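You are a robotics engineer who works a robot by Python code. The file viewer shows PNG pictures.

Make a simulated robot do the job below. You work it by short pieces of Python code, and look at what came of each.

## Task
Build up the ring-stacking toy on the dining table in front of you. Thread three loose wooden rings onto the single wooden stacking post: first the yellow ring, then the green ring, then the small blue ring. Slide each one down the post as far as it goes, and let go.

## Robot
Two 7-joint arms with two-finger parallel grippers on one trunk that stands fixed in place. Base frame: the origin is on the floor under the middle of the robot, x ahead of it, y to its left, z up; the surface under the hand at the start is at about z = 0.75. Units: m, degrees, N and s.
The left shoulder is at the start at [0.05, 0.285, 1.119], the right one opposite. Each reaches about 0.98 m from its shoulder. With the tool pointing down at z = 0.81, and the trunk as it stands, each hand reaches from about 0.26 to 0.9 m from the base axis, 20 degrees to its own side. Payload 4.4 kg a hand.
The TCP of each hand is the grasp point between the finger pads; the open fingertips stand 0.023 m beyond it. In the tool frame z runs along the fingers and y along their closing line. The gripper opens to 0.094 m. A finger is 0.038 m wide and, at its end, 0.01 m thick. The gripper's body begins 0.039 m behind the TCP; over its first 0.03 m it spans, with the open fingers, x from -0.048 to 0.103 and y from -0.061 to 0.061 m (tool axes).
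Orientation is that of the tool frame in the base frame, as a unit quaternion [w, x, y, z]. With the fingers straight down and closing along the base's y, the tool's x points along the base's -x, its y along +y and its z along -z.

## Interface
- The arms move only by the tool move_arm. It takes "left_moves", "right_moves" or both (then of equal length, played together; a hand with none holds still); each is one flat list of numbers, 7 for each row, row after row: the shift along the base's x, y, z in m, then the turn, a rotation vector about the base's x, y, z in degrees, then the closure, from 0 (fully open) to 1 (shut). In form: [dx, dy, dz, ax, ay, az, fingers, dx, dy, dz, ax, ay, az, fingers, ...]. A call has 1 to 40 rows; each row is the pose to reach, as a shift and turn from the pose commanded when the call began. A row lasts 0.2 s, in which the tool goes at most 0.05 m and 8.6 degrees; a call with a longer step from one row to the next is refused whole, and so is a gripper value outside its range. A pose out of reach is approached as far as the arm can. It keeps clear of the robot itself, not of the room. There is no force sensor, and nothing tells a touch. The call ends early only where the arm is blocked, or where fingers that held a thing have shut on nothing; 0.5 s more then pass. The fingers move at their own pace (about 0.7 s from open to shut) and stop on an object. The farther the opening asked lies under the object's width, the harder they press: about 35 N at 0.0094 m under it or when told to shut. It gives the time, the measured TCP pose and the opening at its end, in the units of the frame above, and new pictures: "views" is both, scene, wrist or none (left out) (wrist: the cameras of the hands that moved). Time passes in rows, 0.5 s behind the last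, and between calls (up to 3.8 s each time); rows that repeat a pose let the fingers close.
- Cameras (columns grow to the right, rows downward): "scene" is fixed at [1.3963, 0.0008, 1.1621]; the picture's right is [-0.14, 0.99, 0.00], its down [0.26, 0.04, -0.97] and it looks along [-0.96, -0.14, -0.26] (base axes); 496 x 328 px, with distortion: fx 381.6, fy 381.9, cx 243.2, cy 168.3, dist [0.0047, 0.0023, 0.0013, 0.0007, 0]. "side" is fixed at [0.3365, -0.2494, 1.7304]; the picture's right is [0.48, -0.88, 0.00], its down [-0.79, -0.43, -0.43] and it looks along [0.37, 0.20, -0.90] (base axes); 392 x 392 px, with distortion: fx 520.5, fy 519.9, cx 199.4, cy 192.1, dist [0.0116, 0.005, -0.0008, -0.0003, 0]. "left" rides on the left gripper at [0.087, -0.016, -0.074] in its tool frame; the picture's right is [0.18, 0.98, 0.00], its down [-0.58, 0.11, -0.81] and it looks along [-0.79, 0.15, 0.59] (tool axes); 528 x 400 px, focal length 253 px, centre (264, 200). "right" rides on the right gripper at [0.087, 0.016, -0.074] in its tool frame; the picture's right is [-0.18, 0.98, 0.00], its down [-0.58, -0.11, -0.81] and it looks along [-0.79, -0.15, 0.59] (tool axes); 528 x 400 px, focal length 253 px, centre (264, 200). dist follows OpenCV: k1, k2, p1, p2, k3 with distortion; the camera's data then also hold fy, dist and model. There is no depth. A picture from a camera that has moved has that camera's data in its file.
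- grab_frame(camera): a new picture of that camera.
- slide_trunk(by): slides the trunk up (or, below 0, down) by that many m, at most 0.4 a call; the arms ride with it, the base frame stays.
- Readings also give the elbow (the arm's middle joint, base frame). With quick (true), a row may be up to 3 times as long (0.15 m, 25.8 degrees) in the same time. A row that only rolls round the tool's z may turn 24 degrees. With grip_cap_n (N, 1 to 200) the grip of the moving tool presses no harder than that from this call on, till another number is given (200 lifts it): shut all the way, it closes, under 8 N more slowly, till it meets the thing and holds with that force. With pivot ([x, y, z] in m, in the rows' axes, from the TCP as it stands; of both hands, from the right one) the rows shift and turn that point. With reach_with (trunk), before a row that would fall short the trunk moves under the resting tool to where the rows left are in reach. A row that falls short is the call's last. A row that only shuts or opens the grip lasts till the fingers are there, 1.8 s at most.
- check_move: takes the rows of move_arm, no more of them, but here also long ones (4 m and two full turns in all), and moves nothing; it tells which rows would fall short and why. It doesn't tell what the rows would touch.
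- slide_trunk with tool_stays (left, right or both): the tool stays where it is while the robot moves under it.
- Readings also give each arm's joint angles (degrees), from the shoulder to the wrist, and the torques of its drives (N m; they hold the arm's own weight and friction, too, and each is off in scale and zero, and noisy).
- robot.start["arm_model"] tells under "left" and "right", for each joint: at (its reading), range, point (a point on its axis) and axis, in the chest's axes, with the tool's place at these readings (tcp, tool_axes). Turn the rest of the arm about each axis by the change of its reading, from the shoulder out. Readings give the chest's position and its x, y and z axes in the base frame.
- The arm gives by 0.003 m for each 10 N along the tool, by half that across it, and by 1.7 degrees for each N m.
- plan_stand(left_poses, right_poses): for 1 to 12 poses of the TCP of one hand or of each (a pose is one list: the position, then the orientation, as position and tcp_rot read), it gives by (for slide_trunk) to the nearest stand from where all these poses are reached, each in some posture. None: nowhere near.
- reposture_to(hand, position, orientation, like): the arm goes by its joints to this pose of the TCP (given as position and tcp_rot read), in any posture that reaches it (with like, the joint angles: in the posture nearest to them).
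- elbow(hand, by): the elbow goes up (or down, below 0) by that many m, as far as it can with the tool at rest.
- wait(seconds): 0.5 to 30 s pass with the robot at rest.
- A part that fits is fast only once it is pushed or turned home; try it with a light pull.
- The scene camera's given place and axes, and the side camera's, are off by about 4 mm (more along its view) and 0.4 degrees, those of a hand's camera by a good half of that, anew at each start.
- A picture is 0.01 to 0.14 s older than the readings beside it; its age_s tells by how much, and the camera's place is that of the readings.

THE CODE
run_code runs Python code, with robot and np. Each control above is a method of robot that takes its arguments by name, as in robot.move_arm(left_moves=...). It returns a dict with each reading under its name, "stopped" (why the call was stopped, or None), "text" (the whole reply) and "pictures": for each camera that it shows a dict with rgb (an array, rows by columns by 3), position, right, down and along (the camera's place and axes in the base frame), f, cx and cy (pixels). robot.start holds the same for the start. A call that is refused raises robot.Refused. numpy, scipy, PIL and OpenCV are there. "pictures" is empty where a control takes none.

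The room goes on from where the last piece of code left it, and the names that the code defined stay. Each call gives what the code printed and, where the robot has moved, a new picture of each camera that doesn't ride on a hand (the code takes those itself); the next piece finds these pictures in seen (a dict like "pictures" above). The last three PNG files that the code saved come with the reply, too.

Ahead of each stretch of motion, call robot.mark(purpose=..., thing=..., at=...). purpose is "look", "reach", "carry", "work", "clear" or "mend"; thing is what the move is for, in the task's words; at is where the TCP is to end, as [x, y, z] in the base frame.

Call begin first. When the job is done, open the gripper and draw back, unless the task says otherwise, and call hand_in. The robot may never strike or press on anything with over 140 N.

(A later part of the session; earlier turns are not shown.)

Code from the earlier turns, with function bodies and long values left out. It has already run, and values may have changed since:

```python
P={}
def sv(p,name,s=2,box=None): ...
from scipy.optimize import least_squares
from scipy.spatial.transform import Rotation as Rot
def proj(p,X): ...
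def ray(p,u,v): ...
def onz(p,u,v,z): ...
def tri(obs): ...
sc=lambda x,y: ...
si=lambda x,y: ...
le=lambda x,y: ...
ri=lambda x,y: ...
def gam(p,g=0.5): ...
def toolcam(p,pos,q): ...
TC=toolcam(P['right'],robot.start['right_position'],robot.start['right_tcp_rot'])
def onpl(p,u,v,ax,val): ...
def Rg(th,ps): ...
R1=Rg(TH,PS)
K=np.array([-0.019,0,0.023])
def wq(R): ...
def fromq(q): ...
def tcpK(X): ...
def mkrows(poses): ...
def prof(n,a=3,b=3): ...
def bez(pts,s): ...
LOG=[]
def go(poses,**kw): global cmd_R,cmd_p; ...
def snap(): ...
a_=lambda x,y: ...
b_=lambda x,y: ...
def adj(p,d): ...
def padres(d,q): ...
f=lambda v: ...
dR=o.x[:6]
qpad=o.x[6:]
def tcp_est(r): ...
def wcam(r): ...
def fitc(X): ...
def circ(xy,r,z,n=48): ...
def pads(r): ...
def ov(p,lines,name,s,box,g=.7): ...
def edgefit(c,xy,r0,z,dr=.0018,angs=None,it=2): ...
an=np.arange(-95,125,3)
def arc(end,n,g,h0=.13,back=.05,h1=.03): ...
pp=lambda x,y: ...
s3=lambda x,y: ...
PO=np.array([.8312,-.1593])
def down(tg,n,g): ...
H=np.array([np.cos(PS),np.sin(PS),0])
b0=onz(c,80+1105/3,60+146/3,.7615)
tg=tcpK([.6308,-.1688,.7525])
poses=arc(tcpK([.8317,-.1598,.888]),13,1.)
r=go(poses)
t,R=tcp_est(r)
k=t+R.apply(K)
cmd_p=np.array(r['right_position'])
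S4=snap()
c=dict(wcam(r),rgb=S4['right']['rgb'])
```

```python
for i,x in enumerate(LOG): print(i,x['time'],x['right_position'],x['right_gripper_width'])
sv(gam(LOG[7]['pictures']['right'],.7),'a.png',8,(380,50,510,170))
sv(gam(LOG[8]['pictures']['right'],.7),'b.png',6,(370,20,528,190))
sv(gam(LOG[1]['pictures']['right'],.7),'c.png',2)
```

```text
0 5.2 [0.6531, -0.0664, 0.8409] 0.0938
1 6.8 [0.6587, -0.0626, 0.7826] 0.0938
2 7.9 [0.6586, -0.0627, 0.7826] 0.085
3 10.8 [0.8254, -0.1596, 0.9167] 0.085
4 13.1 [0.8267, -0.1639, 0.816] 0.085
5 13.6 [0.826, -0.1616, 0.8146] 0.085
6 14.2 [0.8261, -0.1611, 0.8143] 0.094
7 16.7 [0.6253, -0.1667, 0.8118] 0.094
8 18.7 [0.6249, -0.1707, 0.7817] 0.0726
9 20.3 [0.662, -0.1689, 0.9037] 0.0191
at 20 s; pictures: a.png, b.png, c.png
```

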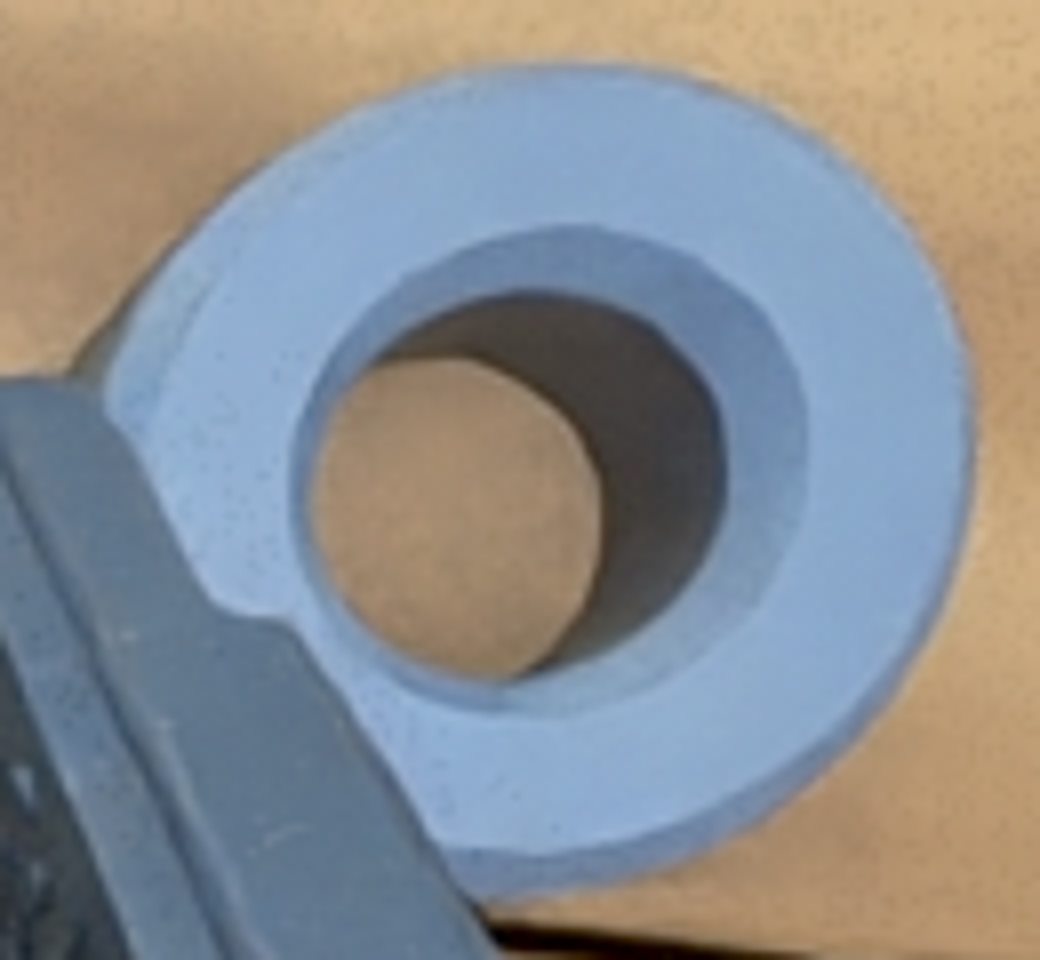

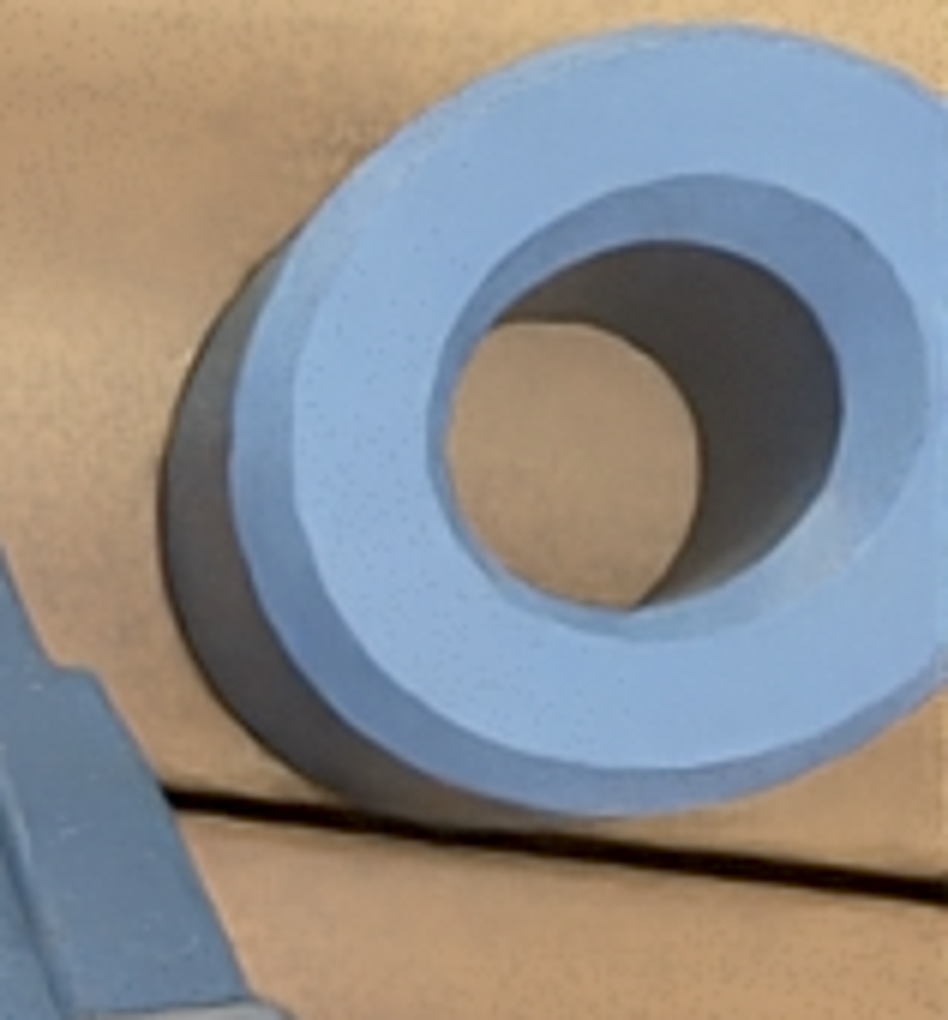

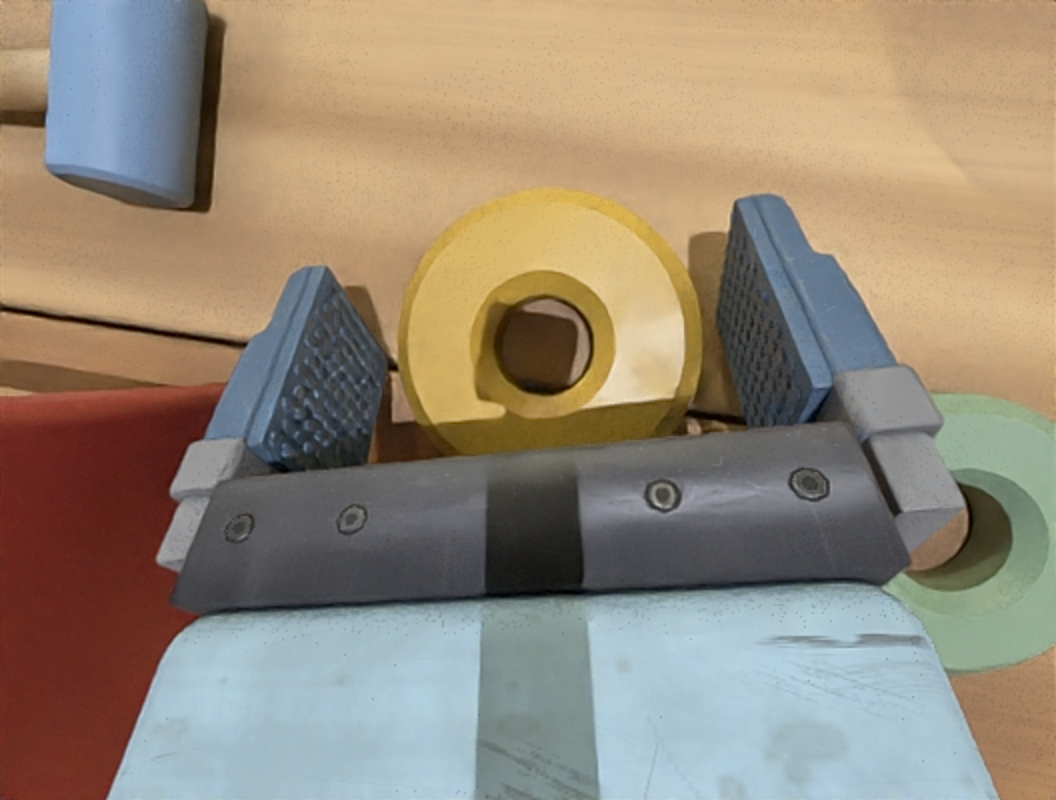

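```python
def W(i,d):
    x=robot.start if i==-1 else LOG[i]
    if i==-1: t,R=np.array([.5833,-.4322,1.1512]),fromq(x['right_tcp_rot'])
    else:
        p=x['pictures']['right']
        Mw=np.c_[p['right'],p['down'],p['along']];Mt=np.c_[TC['right'],TC['down'],TC['along']]
        t,R=tcp_est(x)
    T=adj(TC,d);c=dict(T);c['position']=t+R.apply(T['position'])
    for k in('right','down','along'):c[k]=R.apply(T[k])
    return c
A7=lambda L:[(7,380+x/8,50+y/8) for x,y in L];A8=lambda L:[(8,370+x/6,20+y/6) for x,y in L];A9=lambda L:[(9,200+x/5,100+y/5) for x,y in L]
def auto(i,xy,r0,z,angs):
    c=wcam(LOG[i]);v,_,_=edgefit(c,xy,r0,z,angs=angs,it=3)
    a=np.radians(np.linspace(angs[0],angs[-1],6));X=np.c_[v[0]+v[2]*np.cos(a),v[1]+v[2]*np.sin(a),np.full(6,z)]
    return [(i,u,w) for u,w in proj(c,X)]
full=np.arange(0,300,4)
C={ # name:(centre,r,z,obs)
'b_in':('b',.0175,'bt',A7([(290,500),(585,224),(809,430),(540,719),(400,280),(760,610)])+A8([(428,420),(705,174),(928,370),(650,642),(520,250),(860,550)])+A9([(820,378),(1011,372),(917,284),(912,464)])),
'b_top':('b',.0272,'bt',A8([(292,440),(335,590),(450,710),(630,768),(850,720)])+A7([(500,852),(750,790)])),
'b_out':('b',.0298,'bo',A8([(230,450),(255,590),(340,715),(620,818),(850,762)])+A7([(105,390),(500,897),(800,793)])),
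'b_outb':('b','b_out','bob',A8([(158,510),(190,640),(280,760),(195,360)])),
'b_h':('b',.0145,'bh',A7([(520,289),(727,450),(670,335),(660,600)])+A8([(670,240),(843,400),(790,285),(770,545)])),
'b_hb':('b','b_h','bb',A7([(440,357),(550,405),(602,520),(570,625)])+A8([(550,321),(660,365),(702,470),(675,570)])),
'y_top':('y',.0373,'yt',auto(0,[.6642,-.061],.0374,.7615,an)+auto(1,[.6637,-.061],.0374,.7615,an)),
'y_in':('y',.0198,'yt',auto(0,[.6642,-.061],.0198,.7615,an)+auto(1,[.6637,-.061],.0198,.7615,an)),
'g_in':('g',.0187,'gt',auto(7,[.6304,-.1683],.0187,.7615,full)+[(1,1049/2,535/2),(1,965/2,468/2),(1,950/2,615/2),(1,1020/2,590/2)]),
}
cen={'b':[.6818,-.2602],'y':[.664,-.061],'g':[.6304,-.1683],'p':[.8312,-.1593],'r':[.831,-.159]}
zs={'bt':.762,'bo':.759,'bob':.747,'bh':.759,'bb':.744,'yt':.762,'gt':.762,'pt':.866,'rt':.78}
rs={k:v[1] for k,v in C.items() if not isinstance(v[1],str)}
pts=[('b','bt','scene',sc(170,175)),('b','bt','side',si(768,742)),('b','bt',-1,ri(280,155)),('g','gt','scene',sc(535,115)),('g','gt','side',si(449,744)),
('y','yt','scene',sc(897,195)),('y','yt','side',si(205,510)),('p','pt','scene',sc(372,97)),('p','pt','side',si(731,102)),('p','pt','left',le(188,768)),('p','pt',-1,ri(752,1027)),
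('p','pt',3,(0,190+522/6,85+526/6)),('p','pt',6,(0,140+370/4,60+407/4)),
('r','rt','scene',sc(384,467)),('r','rt','side',si(692,222)),('r','rt','left',le(405,500)),('r','rt',-1,ri(610,800))]
# finger front-top corner, mid thickness, in the fixed cameras: (log,side,cam,u,v)
fg=[(0,1,'scene',215+23.0,175+54.8),(0,-1,'scene',215+73.8,175+52.5),(1,1,'scene',215+24.7,200+57.2),(1,-1,'scene',215+74.5,200+54.5),
(3,1,'scene',135+220/7,170+390/7),(3,-1,'scene',135+636/7,170+372/7),(4,1,'scene',135+268/8,218+518/8),(4,-1,'scene',135+722/8,218+490/8),
(0,-1,'side',145+25.2,175+25.8),(0,1,'side',145+79.2,175+38.0)]
keys=list(cen);zk=list(zs);rk=list(rs)
def unpack(v):
    i=24;ce={k:v[i+2*j:i+2*j+2] for j,k in enumerate(keys)};i+=2*len(keys)
    z=dict(zip(zk,v[i:]));i+=len(zk);rr=dict(zip(rk,v[i:]));i+=len(rk);return ce,z,rr,v[i:]
def F(v):
    ce,z,rr,q=unpack(v);cams={i:W(i,v[:6]) for i in(-1,0,1,3,6,7,8,9)}
    cams['scene']=adj(P['scene'],v[6:12]);cams['side']=adj(P['side'],v[12:18]);cams['left']=adj(P['left'],v[18:24])
    res=[]
    for n,(cn,r0,zn,obs) in C.items():
        R_=rr[r0] if isinstance(r0,str) else rr[n]
        for i,u,w in obs: res.append((np.linalg.norm(onz(cams[i],u,w,z[zn])[:2]-ce[cn])-R_)/.0005)
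    for cn,zn,ca,(_,u,w) in pts: res+=list((proj(cams[ca],[*ce[cn],z[zn]])[0]-[u,w])/(1.5 if ca==6 else .5))
    for i,s_,ca,u,w in fg:
        t,R=tcp_est(LOG[i]);res+=list((proj(cams[ca],t+R.apply([.018,s_*(LOG[i]['right_gripper_width']/2+.0053),.0225]))[0]-[u,w])/.6)
    pr=padres(v[:6],q);res+=pr[:-1]+[(q[3]-.0474)/.001]
    c=adj(TC,v[:6])
    for wd,L,Rr in[(.0726,(183,130.25),(342,104.25)),(.085,(140+126/4,70+245/4),(140+866/4,70+126/4))]:
        h=q[3]-.047+wd/2;res+=list((proj(c,[q[0],-h,q[1]])[0]-L)/.5)+list((proj(c,[q[0],h,q[1]])[0]-Rr)/.5)
    sg=np.r_[[.002,.002,.003],[.004]*3,[.004,.004,.007],[.007]*3,[.004,.004,.007],[.007]*3,[.002,.002,.003],[.004]*3]
    return np.r_[res,v[:24]/sg]
v0=np.r_[dR,np.zeros(18),np.concatenate([cen[k] for k in keys]),[zs[k] for k in zk],[rs[k] for k in rk],qpad]
o=least_squares(F,v0,x_scale=.001);sd=np.sqrt(np.diag(np.linalg.inv(o.jac.T@o.jac)))
print(np.std(o.fun),np.abs(o.fun).max());print(o.x[:24].reshape(4,6).round(4))
for a,b in zip(unpack(o.x.round(4)),unpack(sd.round(4))):print(a,'\n  sd',b)
```

```text
0.6341148552373931 2.071795363682859
[[-0.0017  0.001  -0.0026 -0.0063  0.0009  0.0006]
 [-0.0013  0.0035 -0.0088  0.0043  0.0005 -0.0005]
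 [-0.0001 -0.0013 -0.006   0.0038  0.0018 -0.0039]
 [ 0.0001 -0.0003 -0.0003 -0.      0.0004  0.0011]]
{'b': array([ 0.6799, -0.2595]), 'y': array([ 0.6632, -0.062 ]), 'g': array([ 0.6301, -0.1693]), 'p': array([ 0.8305, -0.1599]), 'r': array([ 0.8303, -0.1598])} 
  sd {'b': array([0.0004, 0.0003]), 'y': array([0.0004, 0.0002]), 'g': array([0.0004, 0.0003]), 'p': array([0.0004, 0.0003]), 'r': array([0.0007, 0.0006])}
{'bt': np.float64(0.7683), 'bo': np.float64(0.7653), 'bob': np.float64(0.7509), 'bh': np.float64(0.7654), 'bb': np.float64(0.7509), 'yt': np.float64(0.7673), 'gt': np.float64(0.7673), 'pt': np.float64(0.8697), 'rt': np.float64(0.7828)} 
  sd {'bt': np.float64(0.0009), 'bo': np.float64(0.0011), 'bob': np.float64(0.0013), 'bh': np.float64(0.0012), 'bb': np.float64(0.0013), 'yt': np.float64(0.0012), 'gt': np.float64(0.0009), 'pt': np.float64(0.0007), 'rt': np.float64(0.0009)}
{'b_in': np.float64(0.017), 'b_top': np.float64(0.0266), 'b_out': np.float64(0.0301), 'b_h': np.float64(0.0133), 'y_top': np.float64(0.0366), 'y_in': np.float64(0.0194), 'g_in': np.float64(0.0184)} 
  sd {'b_in': np.float64(0.0001), 'b_top': np.float64(0.0002), 'b_out': np.float64(0.0002), 'b_h': np.float64(0.0004), 'y_top': np.float64(0.0003), 'y_in': np.float64(0.0002), 'g_in': np.float64(0.0002)}
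[ 0.0186  0.0228 -0.0281  0.0479  0.0266  0.0393 -0.0479  0.0266  0.0215
 -0.0478  0.025   0.0476 -0.0388  0.0196  0.062  -0.0372] 
  sd [0.0002 0.0005 0.0006 0.0003 0.0007 0.0005 0.0006 0.0008 0.0003 0.0006
 0.0008 0.0006 0.0007 0.0009 0.0008 0.0007]
at 20 s; pictures: none, as the robot has not moved
```

```python
BA=o.x.copy();CT=adj(TC,BA[:6]);SC=adj(P['scene'],BA[6:12]);SI=adj(P['side'],BA[12:18])
sv(robot.grab_frame(camera='right')['pictures']['right'],'b.png',1)
G=np.array([.6315,-.1695])
tg=tcpK([*G,.7523])+H*.002
pre=tg+[0,0,.022]
robot.mark(purpose='mend',thing='green ring',at=[float(v) for v in tg])
pts=bez([cmd_p,pre+[0,0,.05],pre],prof(7,2.5,3))
r=go([(p,R1,0.) for p in pts])
c=wcam(r);t,R=tcp_est(r);k=t+R.apply(K);print('K',k)
for r0 in(.0184,.0318): print(edgefit(c,G,r0,.7676,dr=.003,it=3))
ov(c,[circ(G,.0184,.7676)],'a.png',4,(140,60,410,270),g=1)
```

```text
rows 7 max step [0.023 0.279]
stopped None t 22.3 pos [0.6279, -0.1709, 0.8015] err [-0.0003 -0.0005 -0.0021] rot err [-0.22  0.1  -0.13] w 0.094
[53.6, 41.9, -75.5, 108.3, -161.0, 58.2, 61.8] [22.73, 4.04, 11.5, 2.99, -0.64, -0.35, 0.19] [0.3132, -0.5508, 0.9285] [-0.0002, 0.0012, 1.1178] ['scene', 'right']
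K [ 0.63390664 -0.16907693  0.77251307]
(array([ 0.6316, -0.1708,  0.0184]), 0.0006, 90)
(array([ 0.6318, -0.1705,  0.0315]), 0.0009, 85)
at 22 s; pictures: scene, side, b.png, a.png
```

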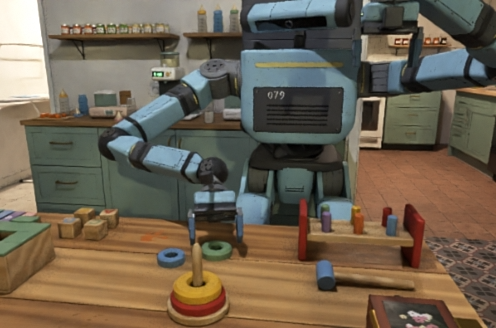

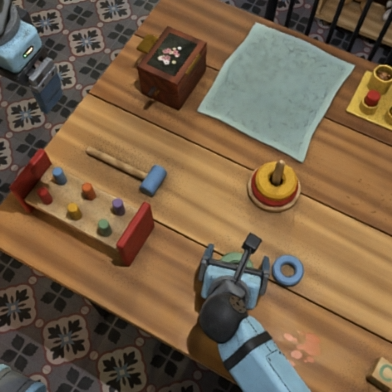

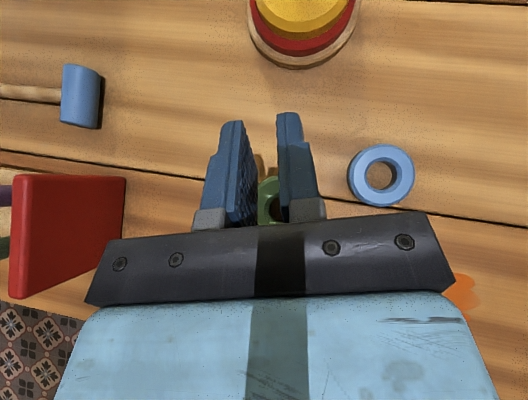

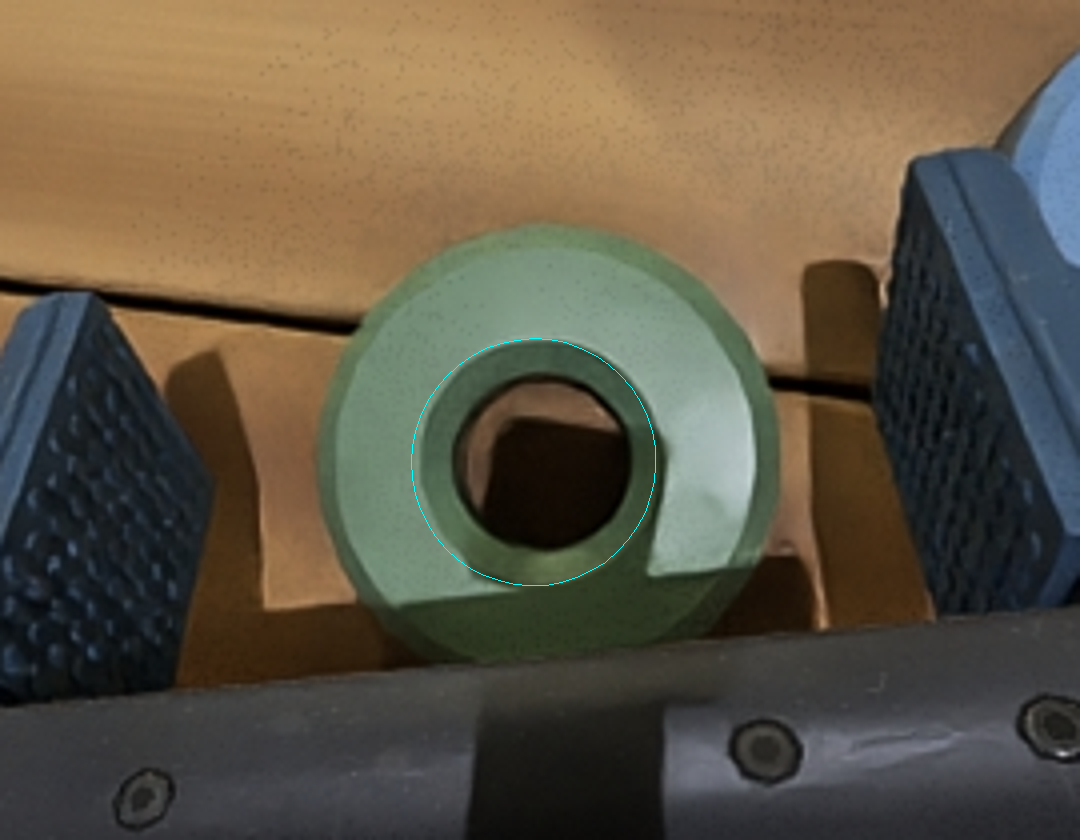

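```python
cmd_p=cmd_p+[0,0,-.0018];cmd_R=Rot.from_rotvec([-.15,.1,-.1],degrees=True)*R1
tg=tcpK([.6335,-.1703,.7518])
poses=[(p,R1,0.) for p in bez([cmd_p,tg],prof(3,1.5,2.5))]
r=go(poses+[(tg,R1,1.),(tg,R1,1.)])
c=wcam(r);t,R=tcp_est(r);k=t+R.apply(K);print('K',k);KG=k
for r0 in(.0184,.0318): print(edgefit(c,k[:2]-H[:2]*.002,r0,.7676,dr=.003,it=3,angs=an))
sv(r['pictures']['right'],'a.png',4,(140,60,410,270))
sv(gam(r['pictures']['scene'],.7),'c.png',8,(145,190,275,290))
```

```text
rows 5 max step [0.01  0.206]
stopped None t 24.2 pos [0.6287, -0.1705, 0.7836] err [0.0004 0.0012 0.0025] rot err [ 0.15 -0.37  0.01] w 0.0725
[51.7, 41.5, -75.6, 107.0, -163.4, 56.3, 62.5] [22.55, 4.16, 10.79, 3.06, -0.45, -0.26, 0.21] [0.3114, -0.5498, 0.9194] [-0.0002, 0.0012, 1.1178] ['scene', 'right']
K [ 0.63363806 -0.16810111  0.75365424]
(array([ 0.6312, -0.1689,  0.0183]), 0.0004, 73)
(array([ 0.6338, -0.1677,  0.0316]), 0.001, 74)
at 24 s; pictures: scene, side, a.png, c.png
```

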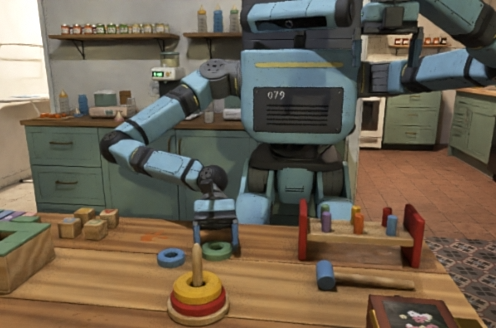

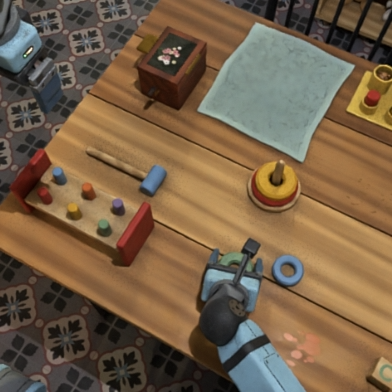

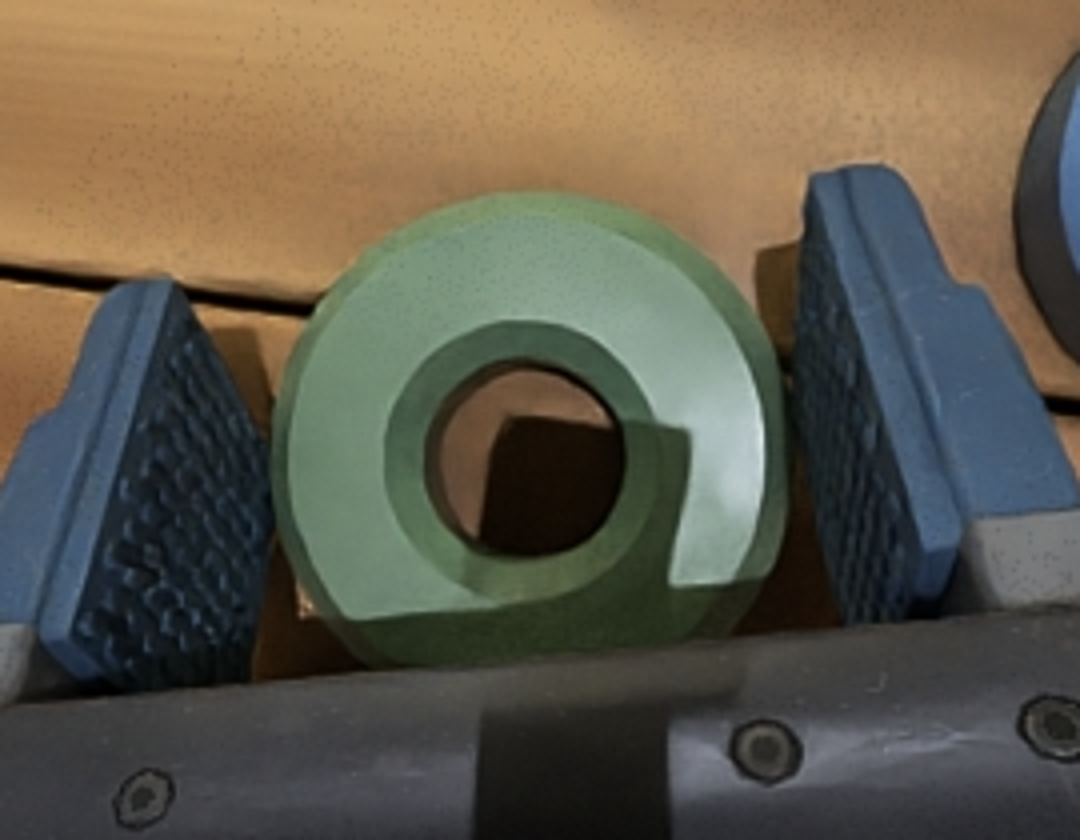

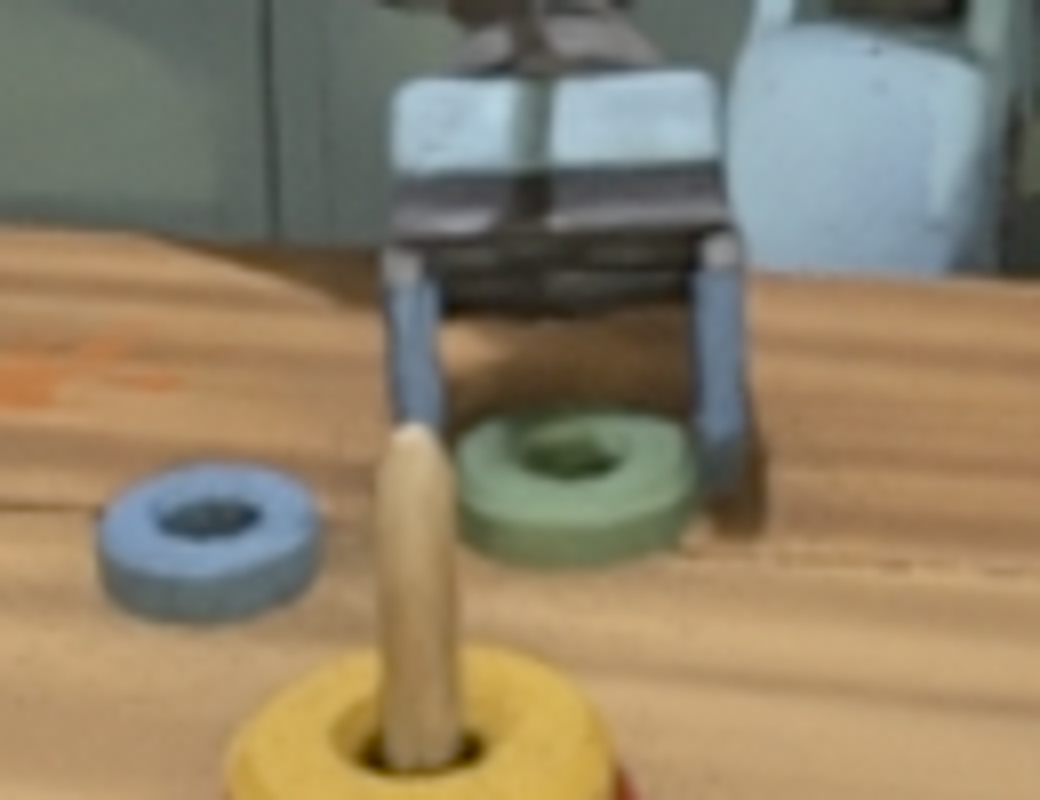

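```python
cmd_p=cmd_p+[0,.0005,.001]
robot.mark(purpose='carry',thing='green ring',at=[float(v) for v in tcpK([.8327,-.1595,.803])])
r=go([(cmd_p+[0,0,z],R1,1.) for z in(.004,.011,.02)])
c=wcam(r);t,R=tcp_est(r);k=t+R.apply(K);print('K',k)
for r0 in(.0184,): print(edgefit(c,k[:2]-H[:2]*.002,r0,k[2]+.014,dr=.003,it=3,angs=an))
sv(r['pictures']['right'],'a.png',4,(140,60,410,270))
sv(gam(r['pictures']['scene'],.7),'c.png',8,(145,190,275,290))
```

```text
rows 3 max step [0.009 0.   ]
stopped None t 25.3 pos [0.6298, -0.1701, 0.8042] err [0.0015 0.0011 0.0021] rot err [ 0.15 -0.37  0.01] w 0.0725
[53.8, 42.1, -75.7, 108.6, -161.2, 57.9, 62.2] [22.37, 5.06, 10.98, 2.77, -0.67, -0.37, 0.34] [0.3146, -0.55, 0.9323] [-0.0002, 0.0011, 1.1179] ['scene', 'right']
K [ 0.63473806 -0.16895111  0.77485424]
(array([ 0.6322, -0.1698,  0.0184]), 0.0004, 71)
at 25 s; pictures: scene, side, a.png, c.png
```

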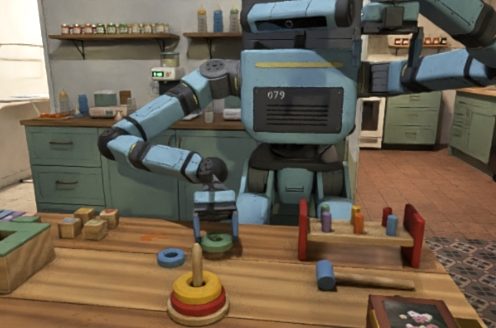

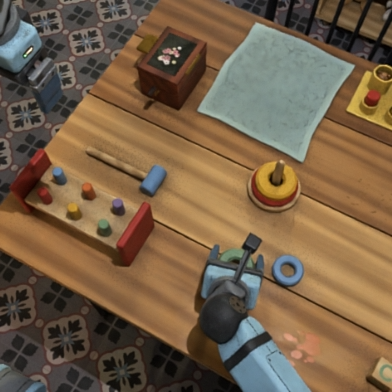

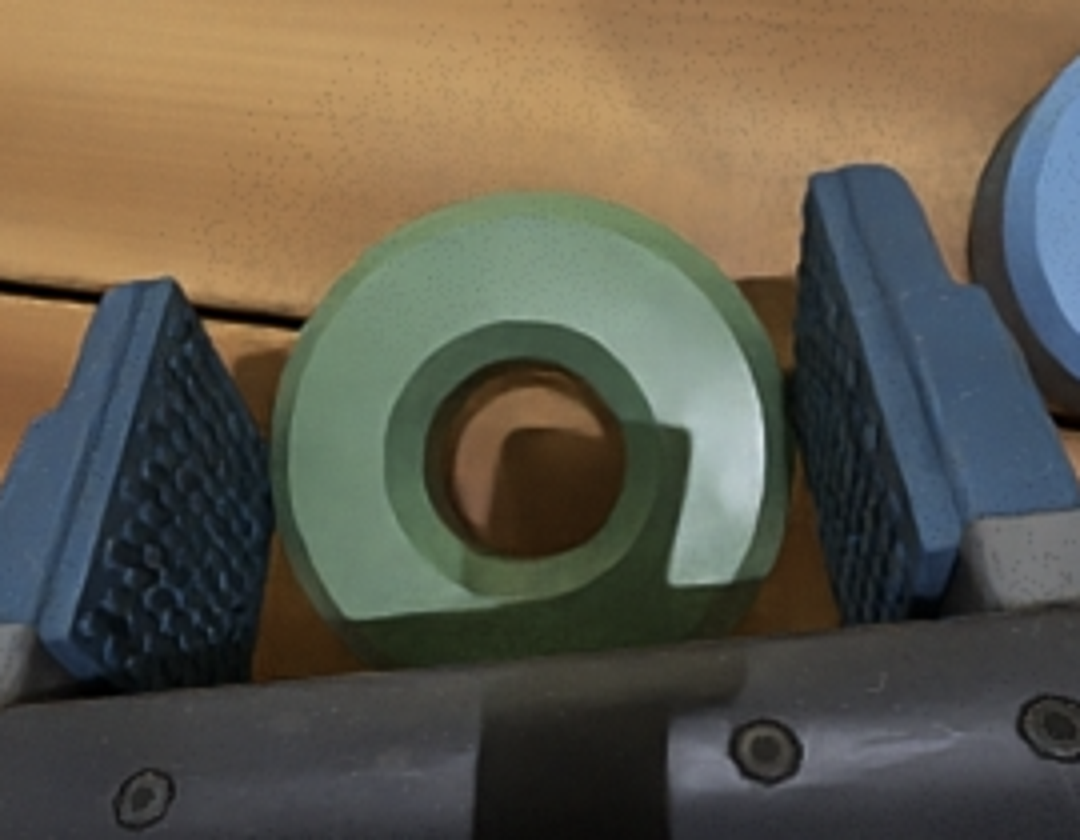

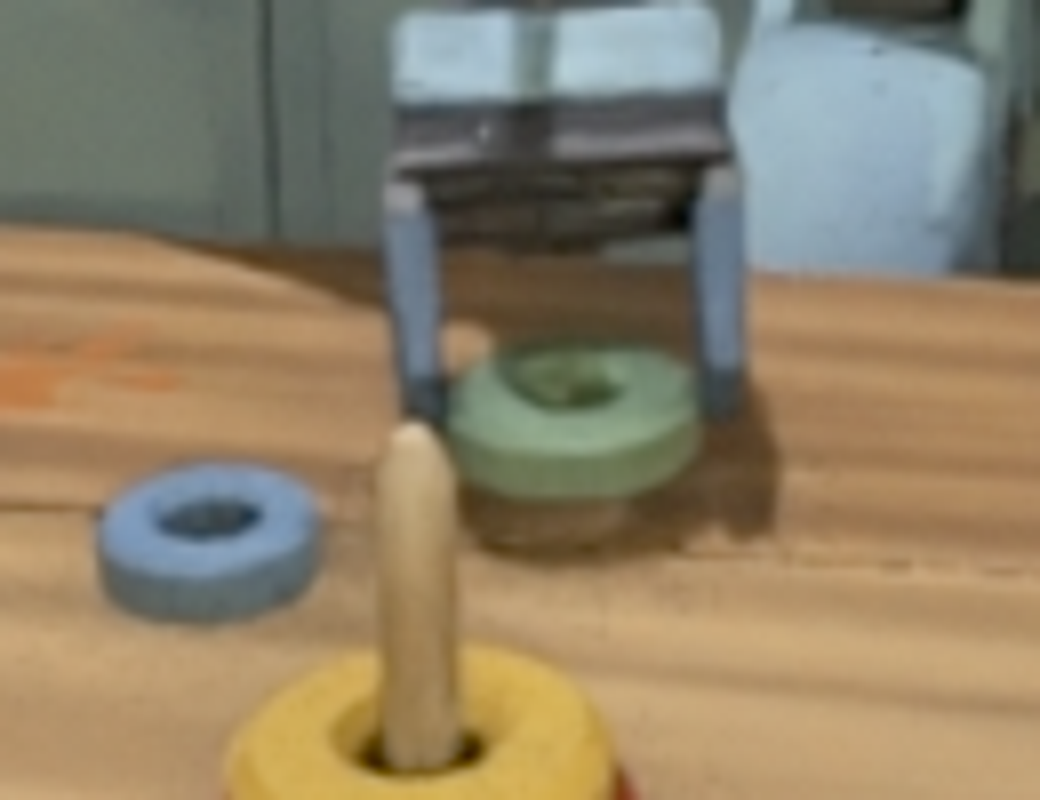

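```python
cmd_p=cmd_p+[.0008,.001,.0015];cmd_R=Rot.from_rotvec([.15,-.25,0],degrees=True)*R1
PO=np.array([.8305,-.1599])
poses=arc(tcpK([.833,-.159,.889]),14,1.,h0=.11)
r=go(poses)
c=wcam(r);t,R=tcp_est(r);k=t+R.apply(K);print('K',k)
print('ring',edgefit(c,k[:2]-H[:2]*.002,.0184,k[2]+.014,it=3))
ov(c,[circ(PO,.009,.859),circ(PO,.004,.8697)],'a.png',6,(190,85,365,240),g=.8)
sv(gam(r['pictures']['scene'],.7),'c.png',6,(135,170,265,328))
```

```text
rows 14 max step [0.026 0.292]
stopped None t 28.4 pos [0.8268, -0.1609, 0.9154] err [-0.001  -0.0005 -0.0029] rot err [0.07 0.24 0.02] w 0.0725
[70.9, 27.6, -72.2, 75.9, -137.5, 52.0, 39.4] [31.45, 1.68, 11.59, 1.65, -0.46, -0.52, 0.27] [0.4109, -0.4599, 0.9998] [0.0001, 0.0002, 1.1176] ['scene', 'right']
K [ 0.83191562 -0.1589722   0.88585269]
ring (array([ 0.8296, -0.1598,  0.0183]), 0.0004, 90)
at 28 s; pictures: scene, side, a.png, c.png
```

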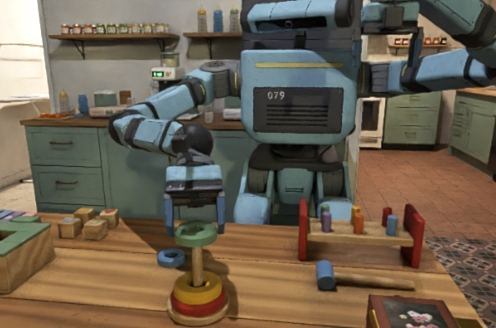

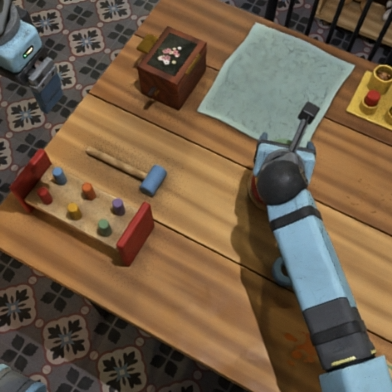

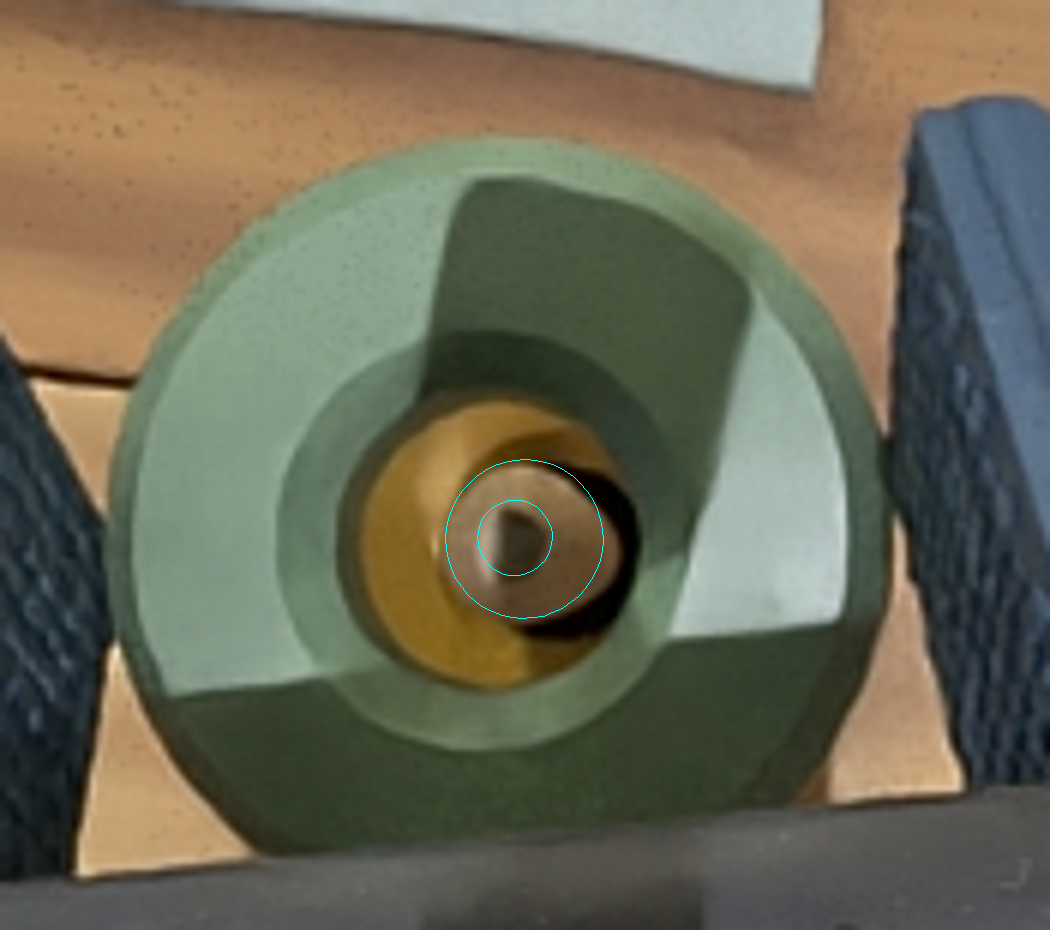

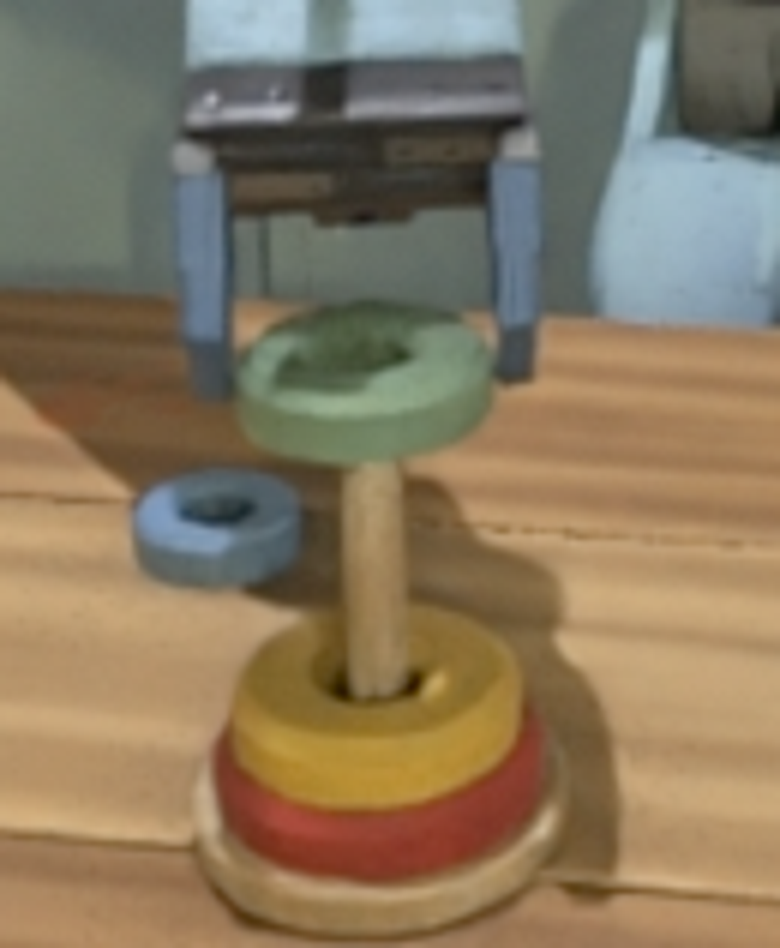

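```python
tg=tcpK([.8335,-.1587,.804])
r=go(down(tg,9,1.))
c=wcam(r);t,R=tcp_est(r);k=t+R.apply(K);print('K',k)
print('ring',edgefit(c,k[:2]-H[:2]*.002,.0355,k[2]+.011,it=3,angs=np.arange(-95,60,3)))
sv(r['pictures']['right'],'a.png',4,(140,60,410,270))
sv(gam(r['pictures']['scene'],.7),'c.png',8,(135,218,265,328))
```

```text
rows 9 max step [0.014 0.   ]
stopped None t 30.5 pos [0.8276, -0.1601, 0.8324] err [-0.0007 -0.     -0.0009] rot err [ 0.1  -0.01  0.02] w 0.0725
[65.0, 25.9, -73.1, 71.6, -142.8, 45.5, 40.8] [30.65, 1.32, 11.05, 1.87, -0.14, -0.42, 0.23] [0.4027, -0.4518, 0.9602] [-0.0001, 0.0002, 1.1176] ['scene', 'right']
K [ 0.83284878 -0.15847163  0.80357291]
ring (array([ 0.8327, -0.1596,  0.0345]), 0.0007, 52)
at 30 s; pictures: scene, side, a.png, c.png
```

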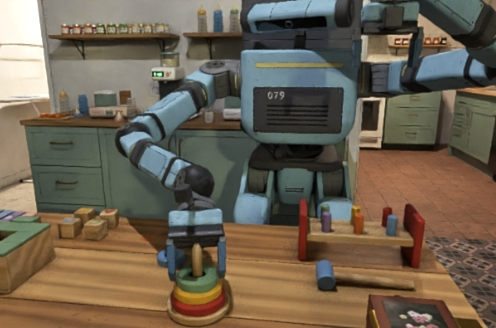

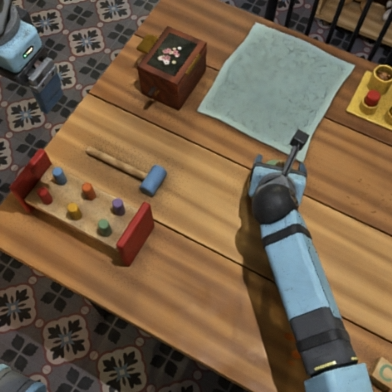

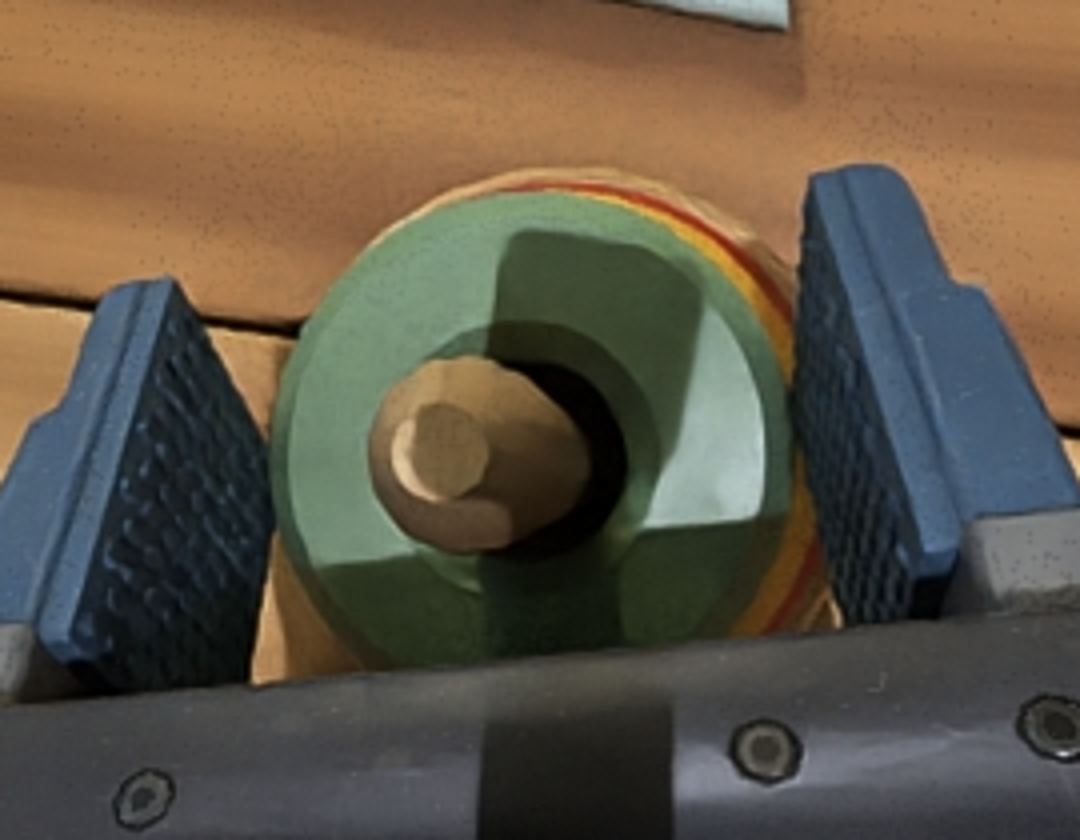

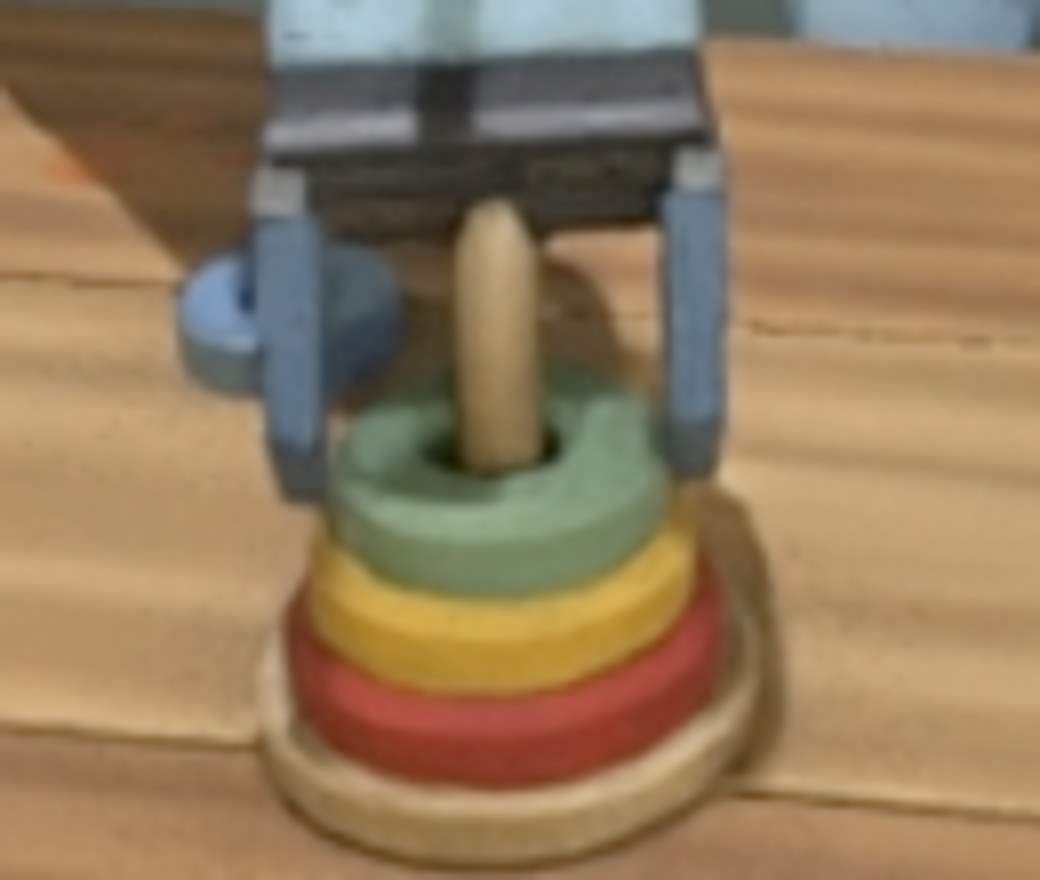

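```python
tg=cmd_p+[0,0,-.0012]
robot.mark(purpose='clear',thing='green ring',at=[float(v) for v in tg])
r=go([(tg,R1,1.),(tg,R1,0.)])
sv(gam(r['pictures']['scene'],.7),'c.png',6,(135,218,265,328))
assert r['right_gripper_width']>.09
cmd_p=cmd_p+[-.0005,0,-.0007]
B=np.array([.6799,-.2595])
gb=tcpK([*B,.7523])+H*.002;pre=gb+[0,0,.025]
pts=bez([cmd_p,cmd_p-H*.04+[0,0,.015],cmd_p-H*.10+[0,0,.025],pre+[.012,.012,.04],pre],prof(10,3,3.5))
robot.mark(purpose='reach',thing='small blue ring',at=[float(v) for v in gb])
r=go([(p,R1,.1*min(1,max(0,(i-4)/3))) for i,p in enumerate(pts)])
c=wcam(r);t,R=tcp_est(r);print('K',t+R.apply(K))
for r0 in(.017,.0266): print(edgefit(c,B,r0,.7678,dr=.002,it=3))
ov(c,[circ(B,.017,.7678)],'a.png',4,(140,60,410,270),g=1)
```

```text
rows 2 max step [0.001 0.   ]
stopped None t 31.3 pos [0.8279, -0.1605, 0.8326] err [-0.0004 -0.0004  0.0005] rot err [ 0.1  -0.01  0.02] w 0.0939
[64.8, 26.0, -73.1, 71.8, -143.0, 45.4, 40.9] [31.81, 0.94, 10.91, 1.37, -0.25, -0.35, 0.16] [0.4009, -0.4547, 0.9583] [-0.0001, 0.0002, 1.1176] ['scene', 'right']
rows 10 max step [0.028 0.   ]
stopped None t 33.6 pos [0.6786, -0.2623, 0.8072] err [ 0.002  -0.0019  0.0006] rot err [0.04 0.13 0.37] w 0.0845
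[54.4, 48.9, -72.2, 101.8, -151.0, 47.1, 51.3] [23.97, 6.37, 10.93, 1.74, -0.24, -0.37, 0.2] [0.289, -0.5893, 0.9553] [-0.001, -0.0003, 1.1186] ['scene', 'right']
K [ 0.6825718  -0.26039328  0.77785428]
(array([ 0.6806, -0.2593,  0.0171]), 0.0006, 87)
(array([ 0.6806, -0.2594,  0.0267]), 0.0003, 90)
at 34 s; pictures: scene, side, c.png, a.png
```

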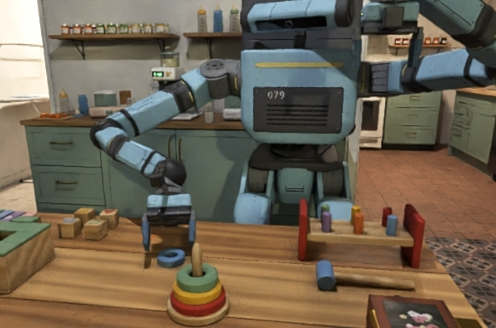

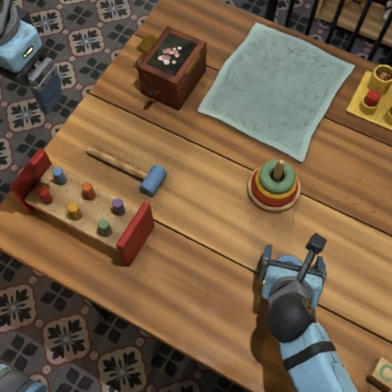

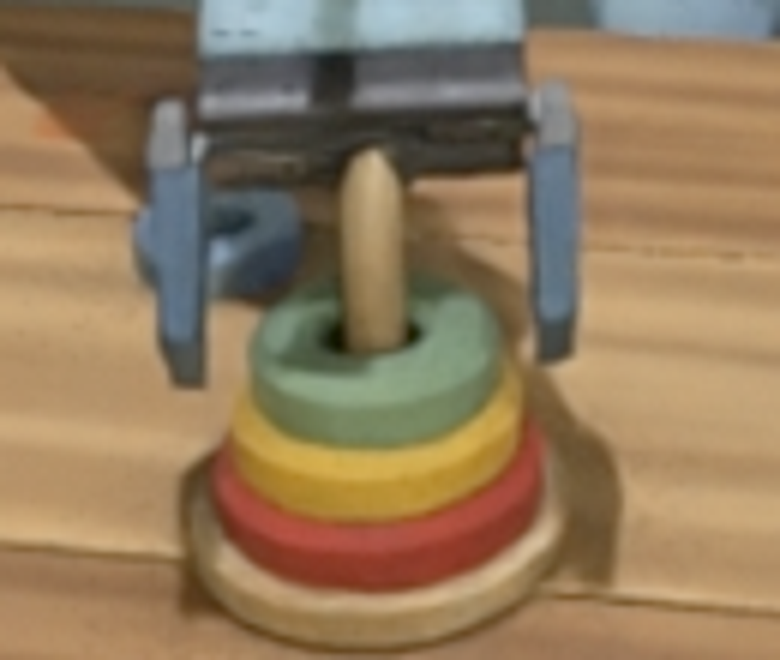

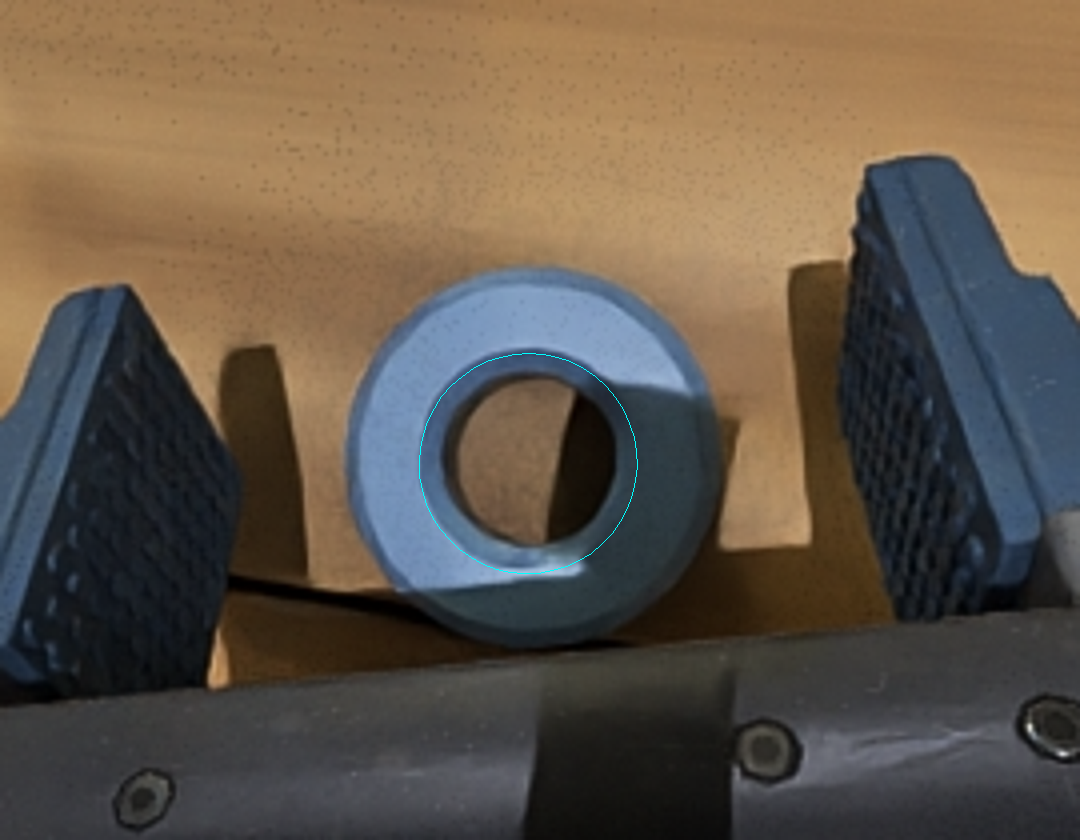

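```python
tg=tcpK([.6800,-.2588,.7523])+H*.002
r=go([(p,R1,.1) for p in bez([cmd_p,tg],prof(3,1.5,2.5))]+[(tg,R1,1.),(tg,R1,1.)])
c=wcam(r);t,R=tcp_est(r);k=t+R.apply(K);print('K',k);KB=k
for r0 in(.017,.0266): print(edgefit(c,k[:2]-H[:2]*.002,r0,.7678,dr=.002,it=3,angs=an))
sv(r['pictures']['right'],'a.png',4,(140,60,410,270))
sv(gam(r['pictures']['scene'],.7),'c.png',8,(115,195,235,295))
```

```text
rows 5 max step [0.012 0.   ]
stopped None t 35.7 pos [0.677, -0.26, 0.7826] err [ 0.0003 -0.0003  0.001 ] rot err [0.09 0.14 0.26] w 0.0606
[52.2, 47.9, -72.1, 100.0, -153.4, 45.5, 51.9] [22.99, 6.38, 11.37, 2.38, -0.4, -0.36, 0.06] [0.2895, -0.5836, 0.94] [-0.001, -0.0003, 1.1186] ['scene', 'right']
K [ 0.682179   -0.25867686  0.75356184]
(array([ 0.68  , -0.2595,  0.0171]), 0.0002, 74)
(array([ 0.6802, -0.2593,  0.0267]), 0.0006, 74)
at 36 s; pictures: scene, side, a.png, c.png
```

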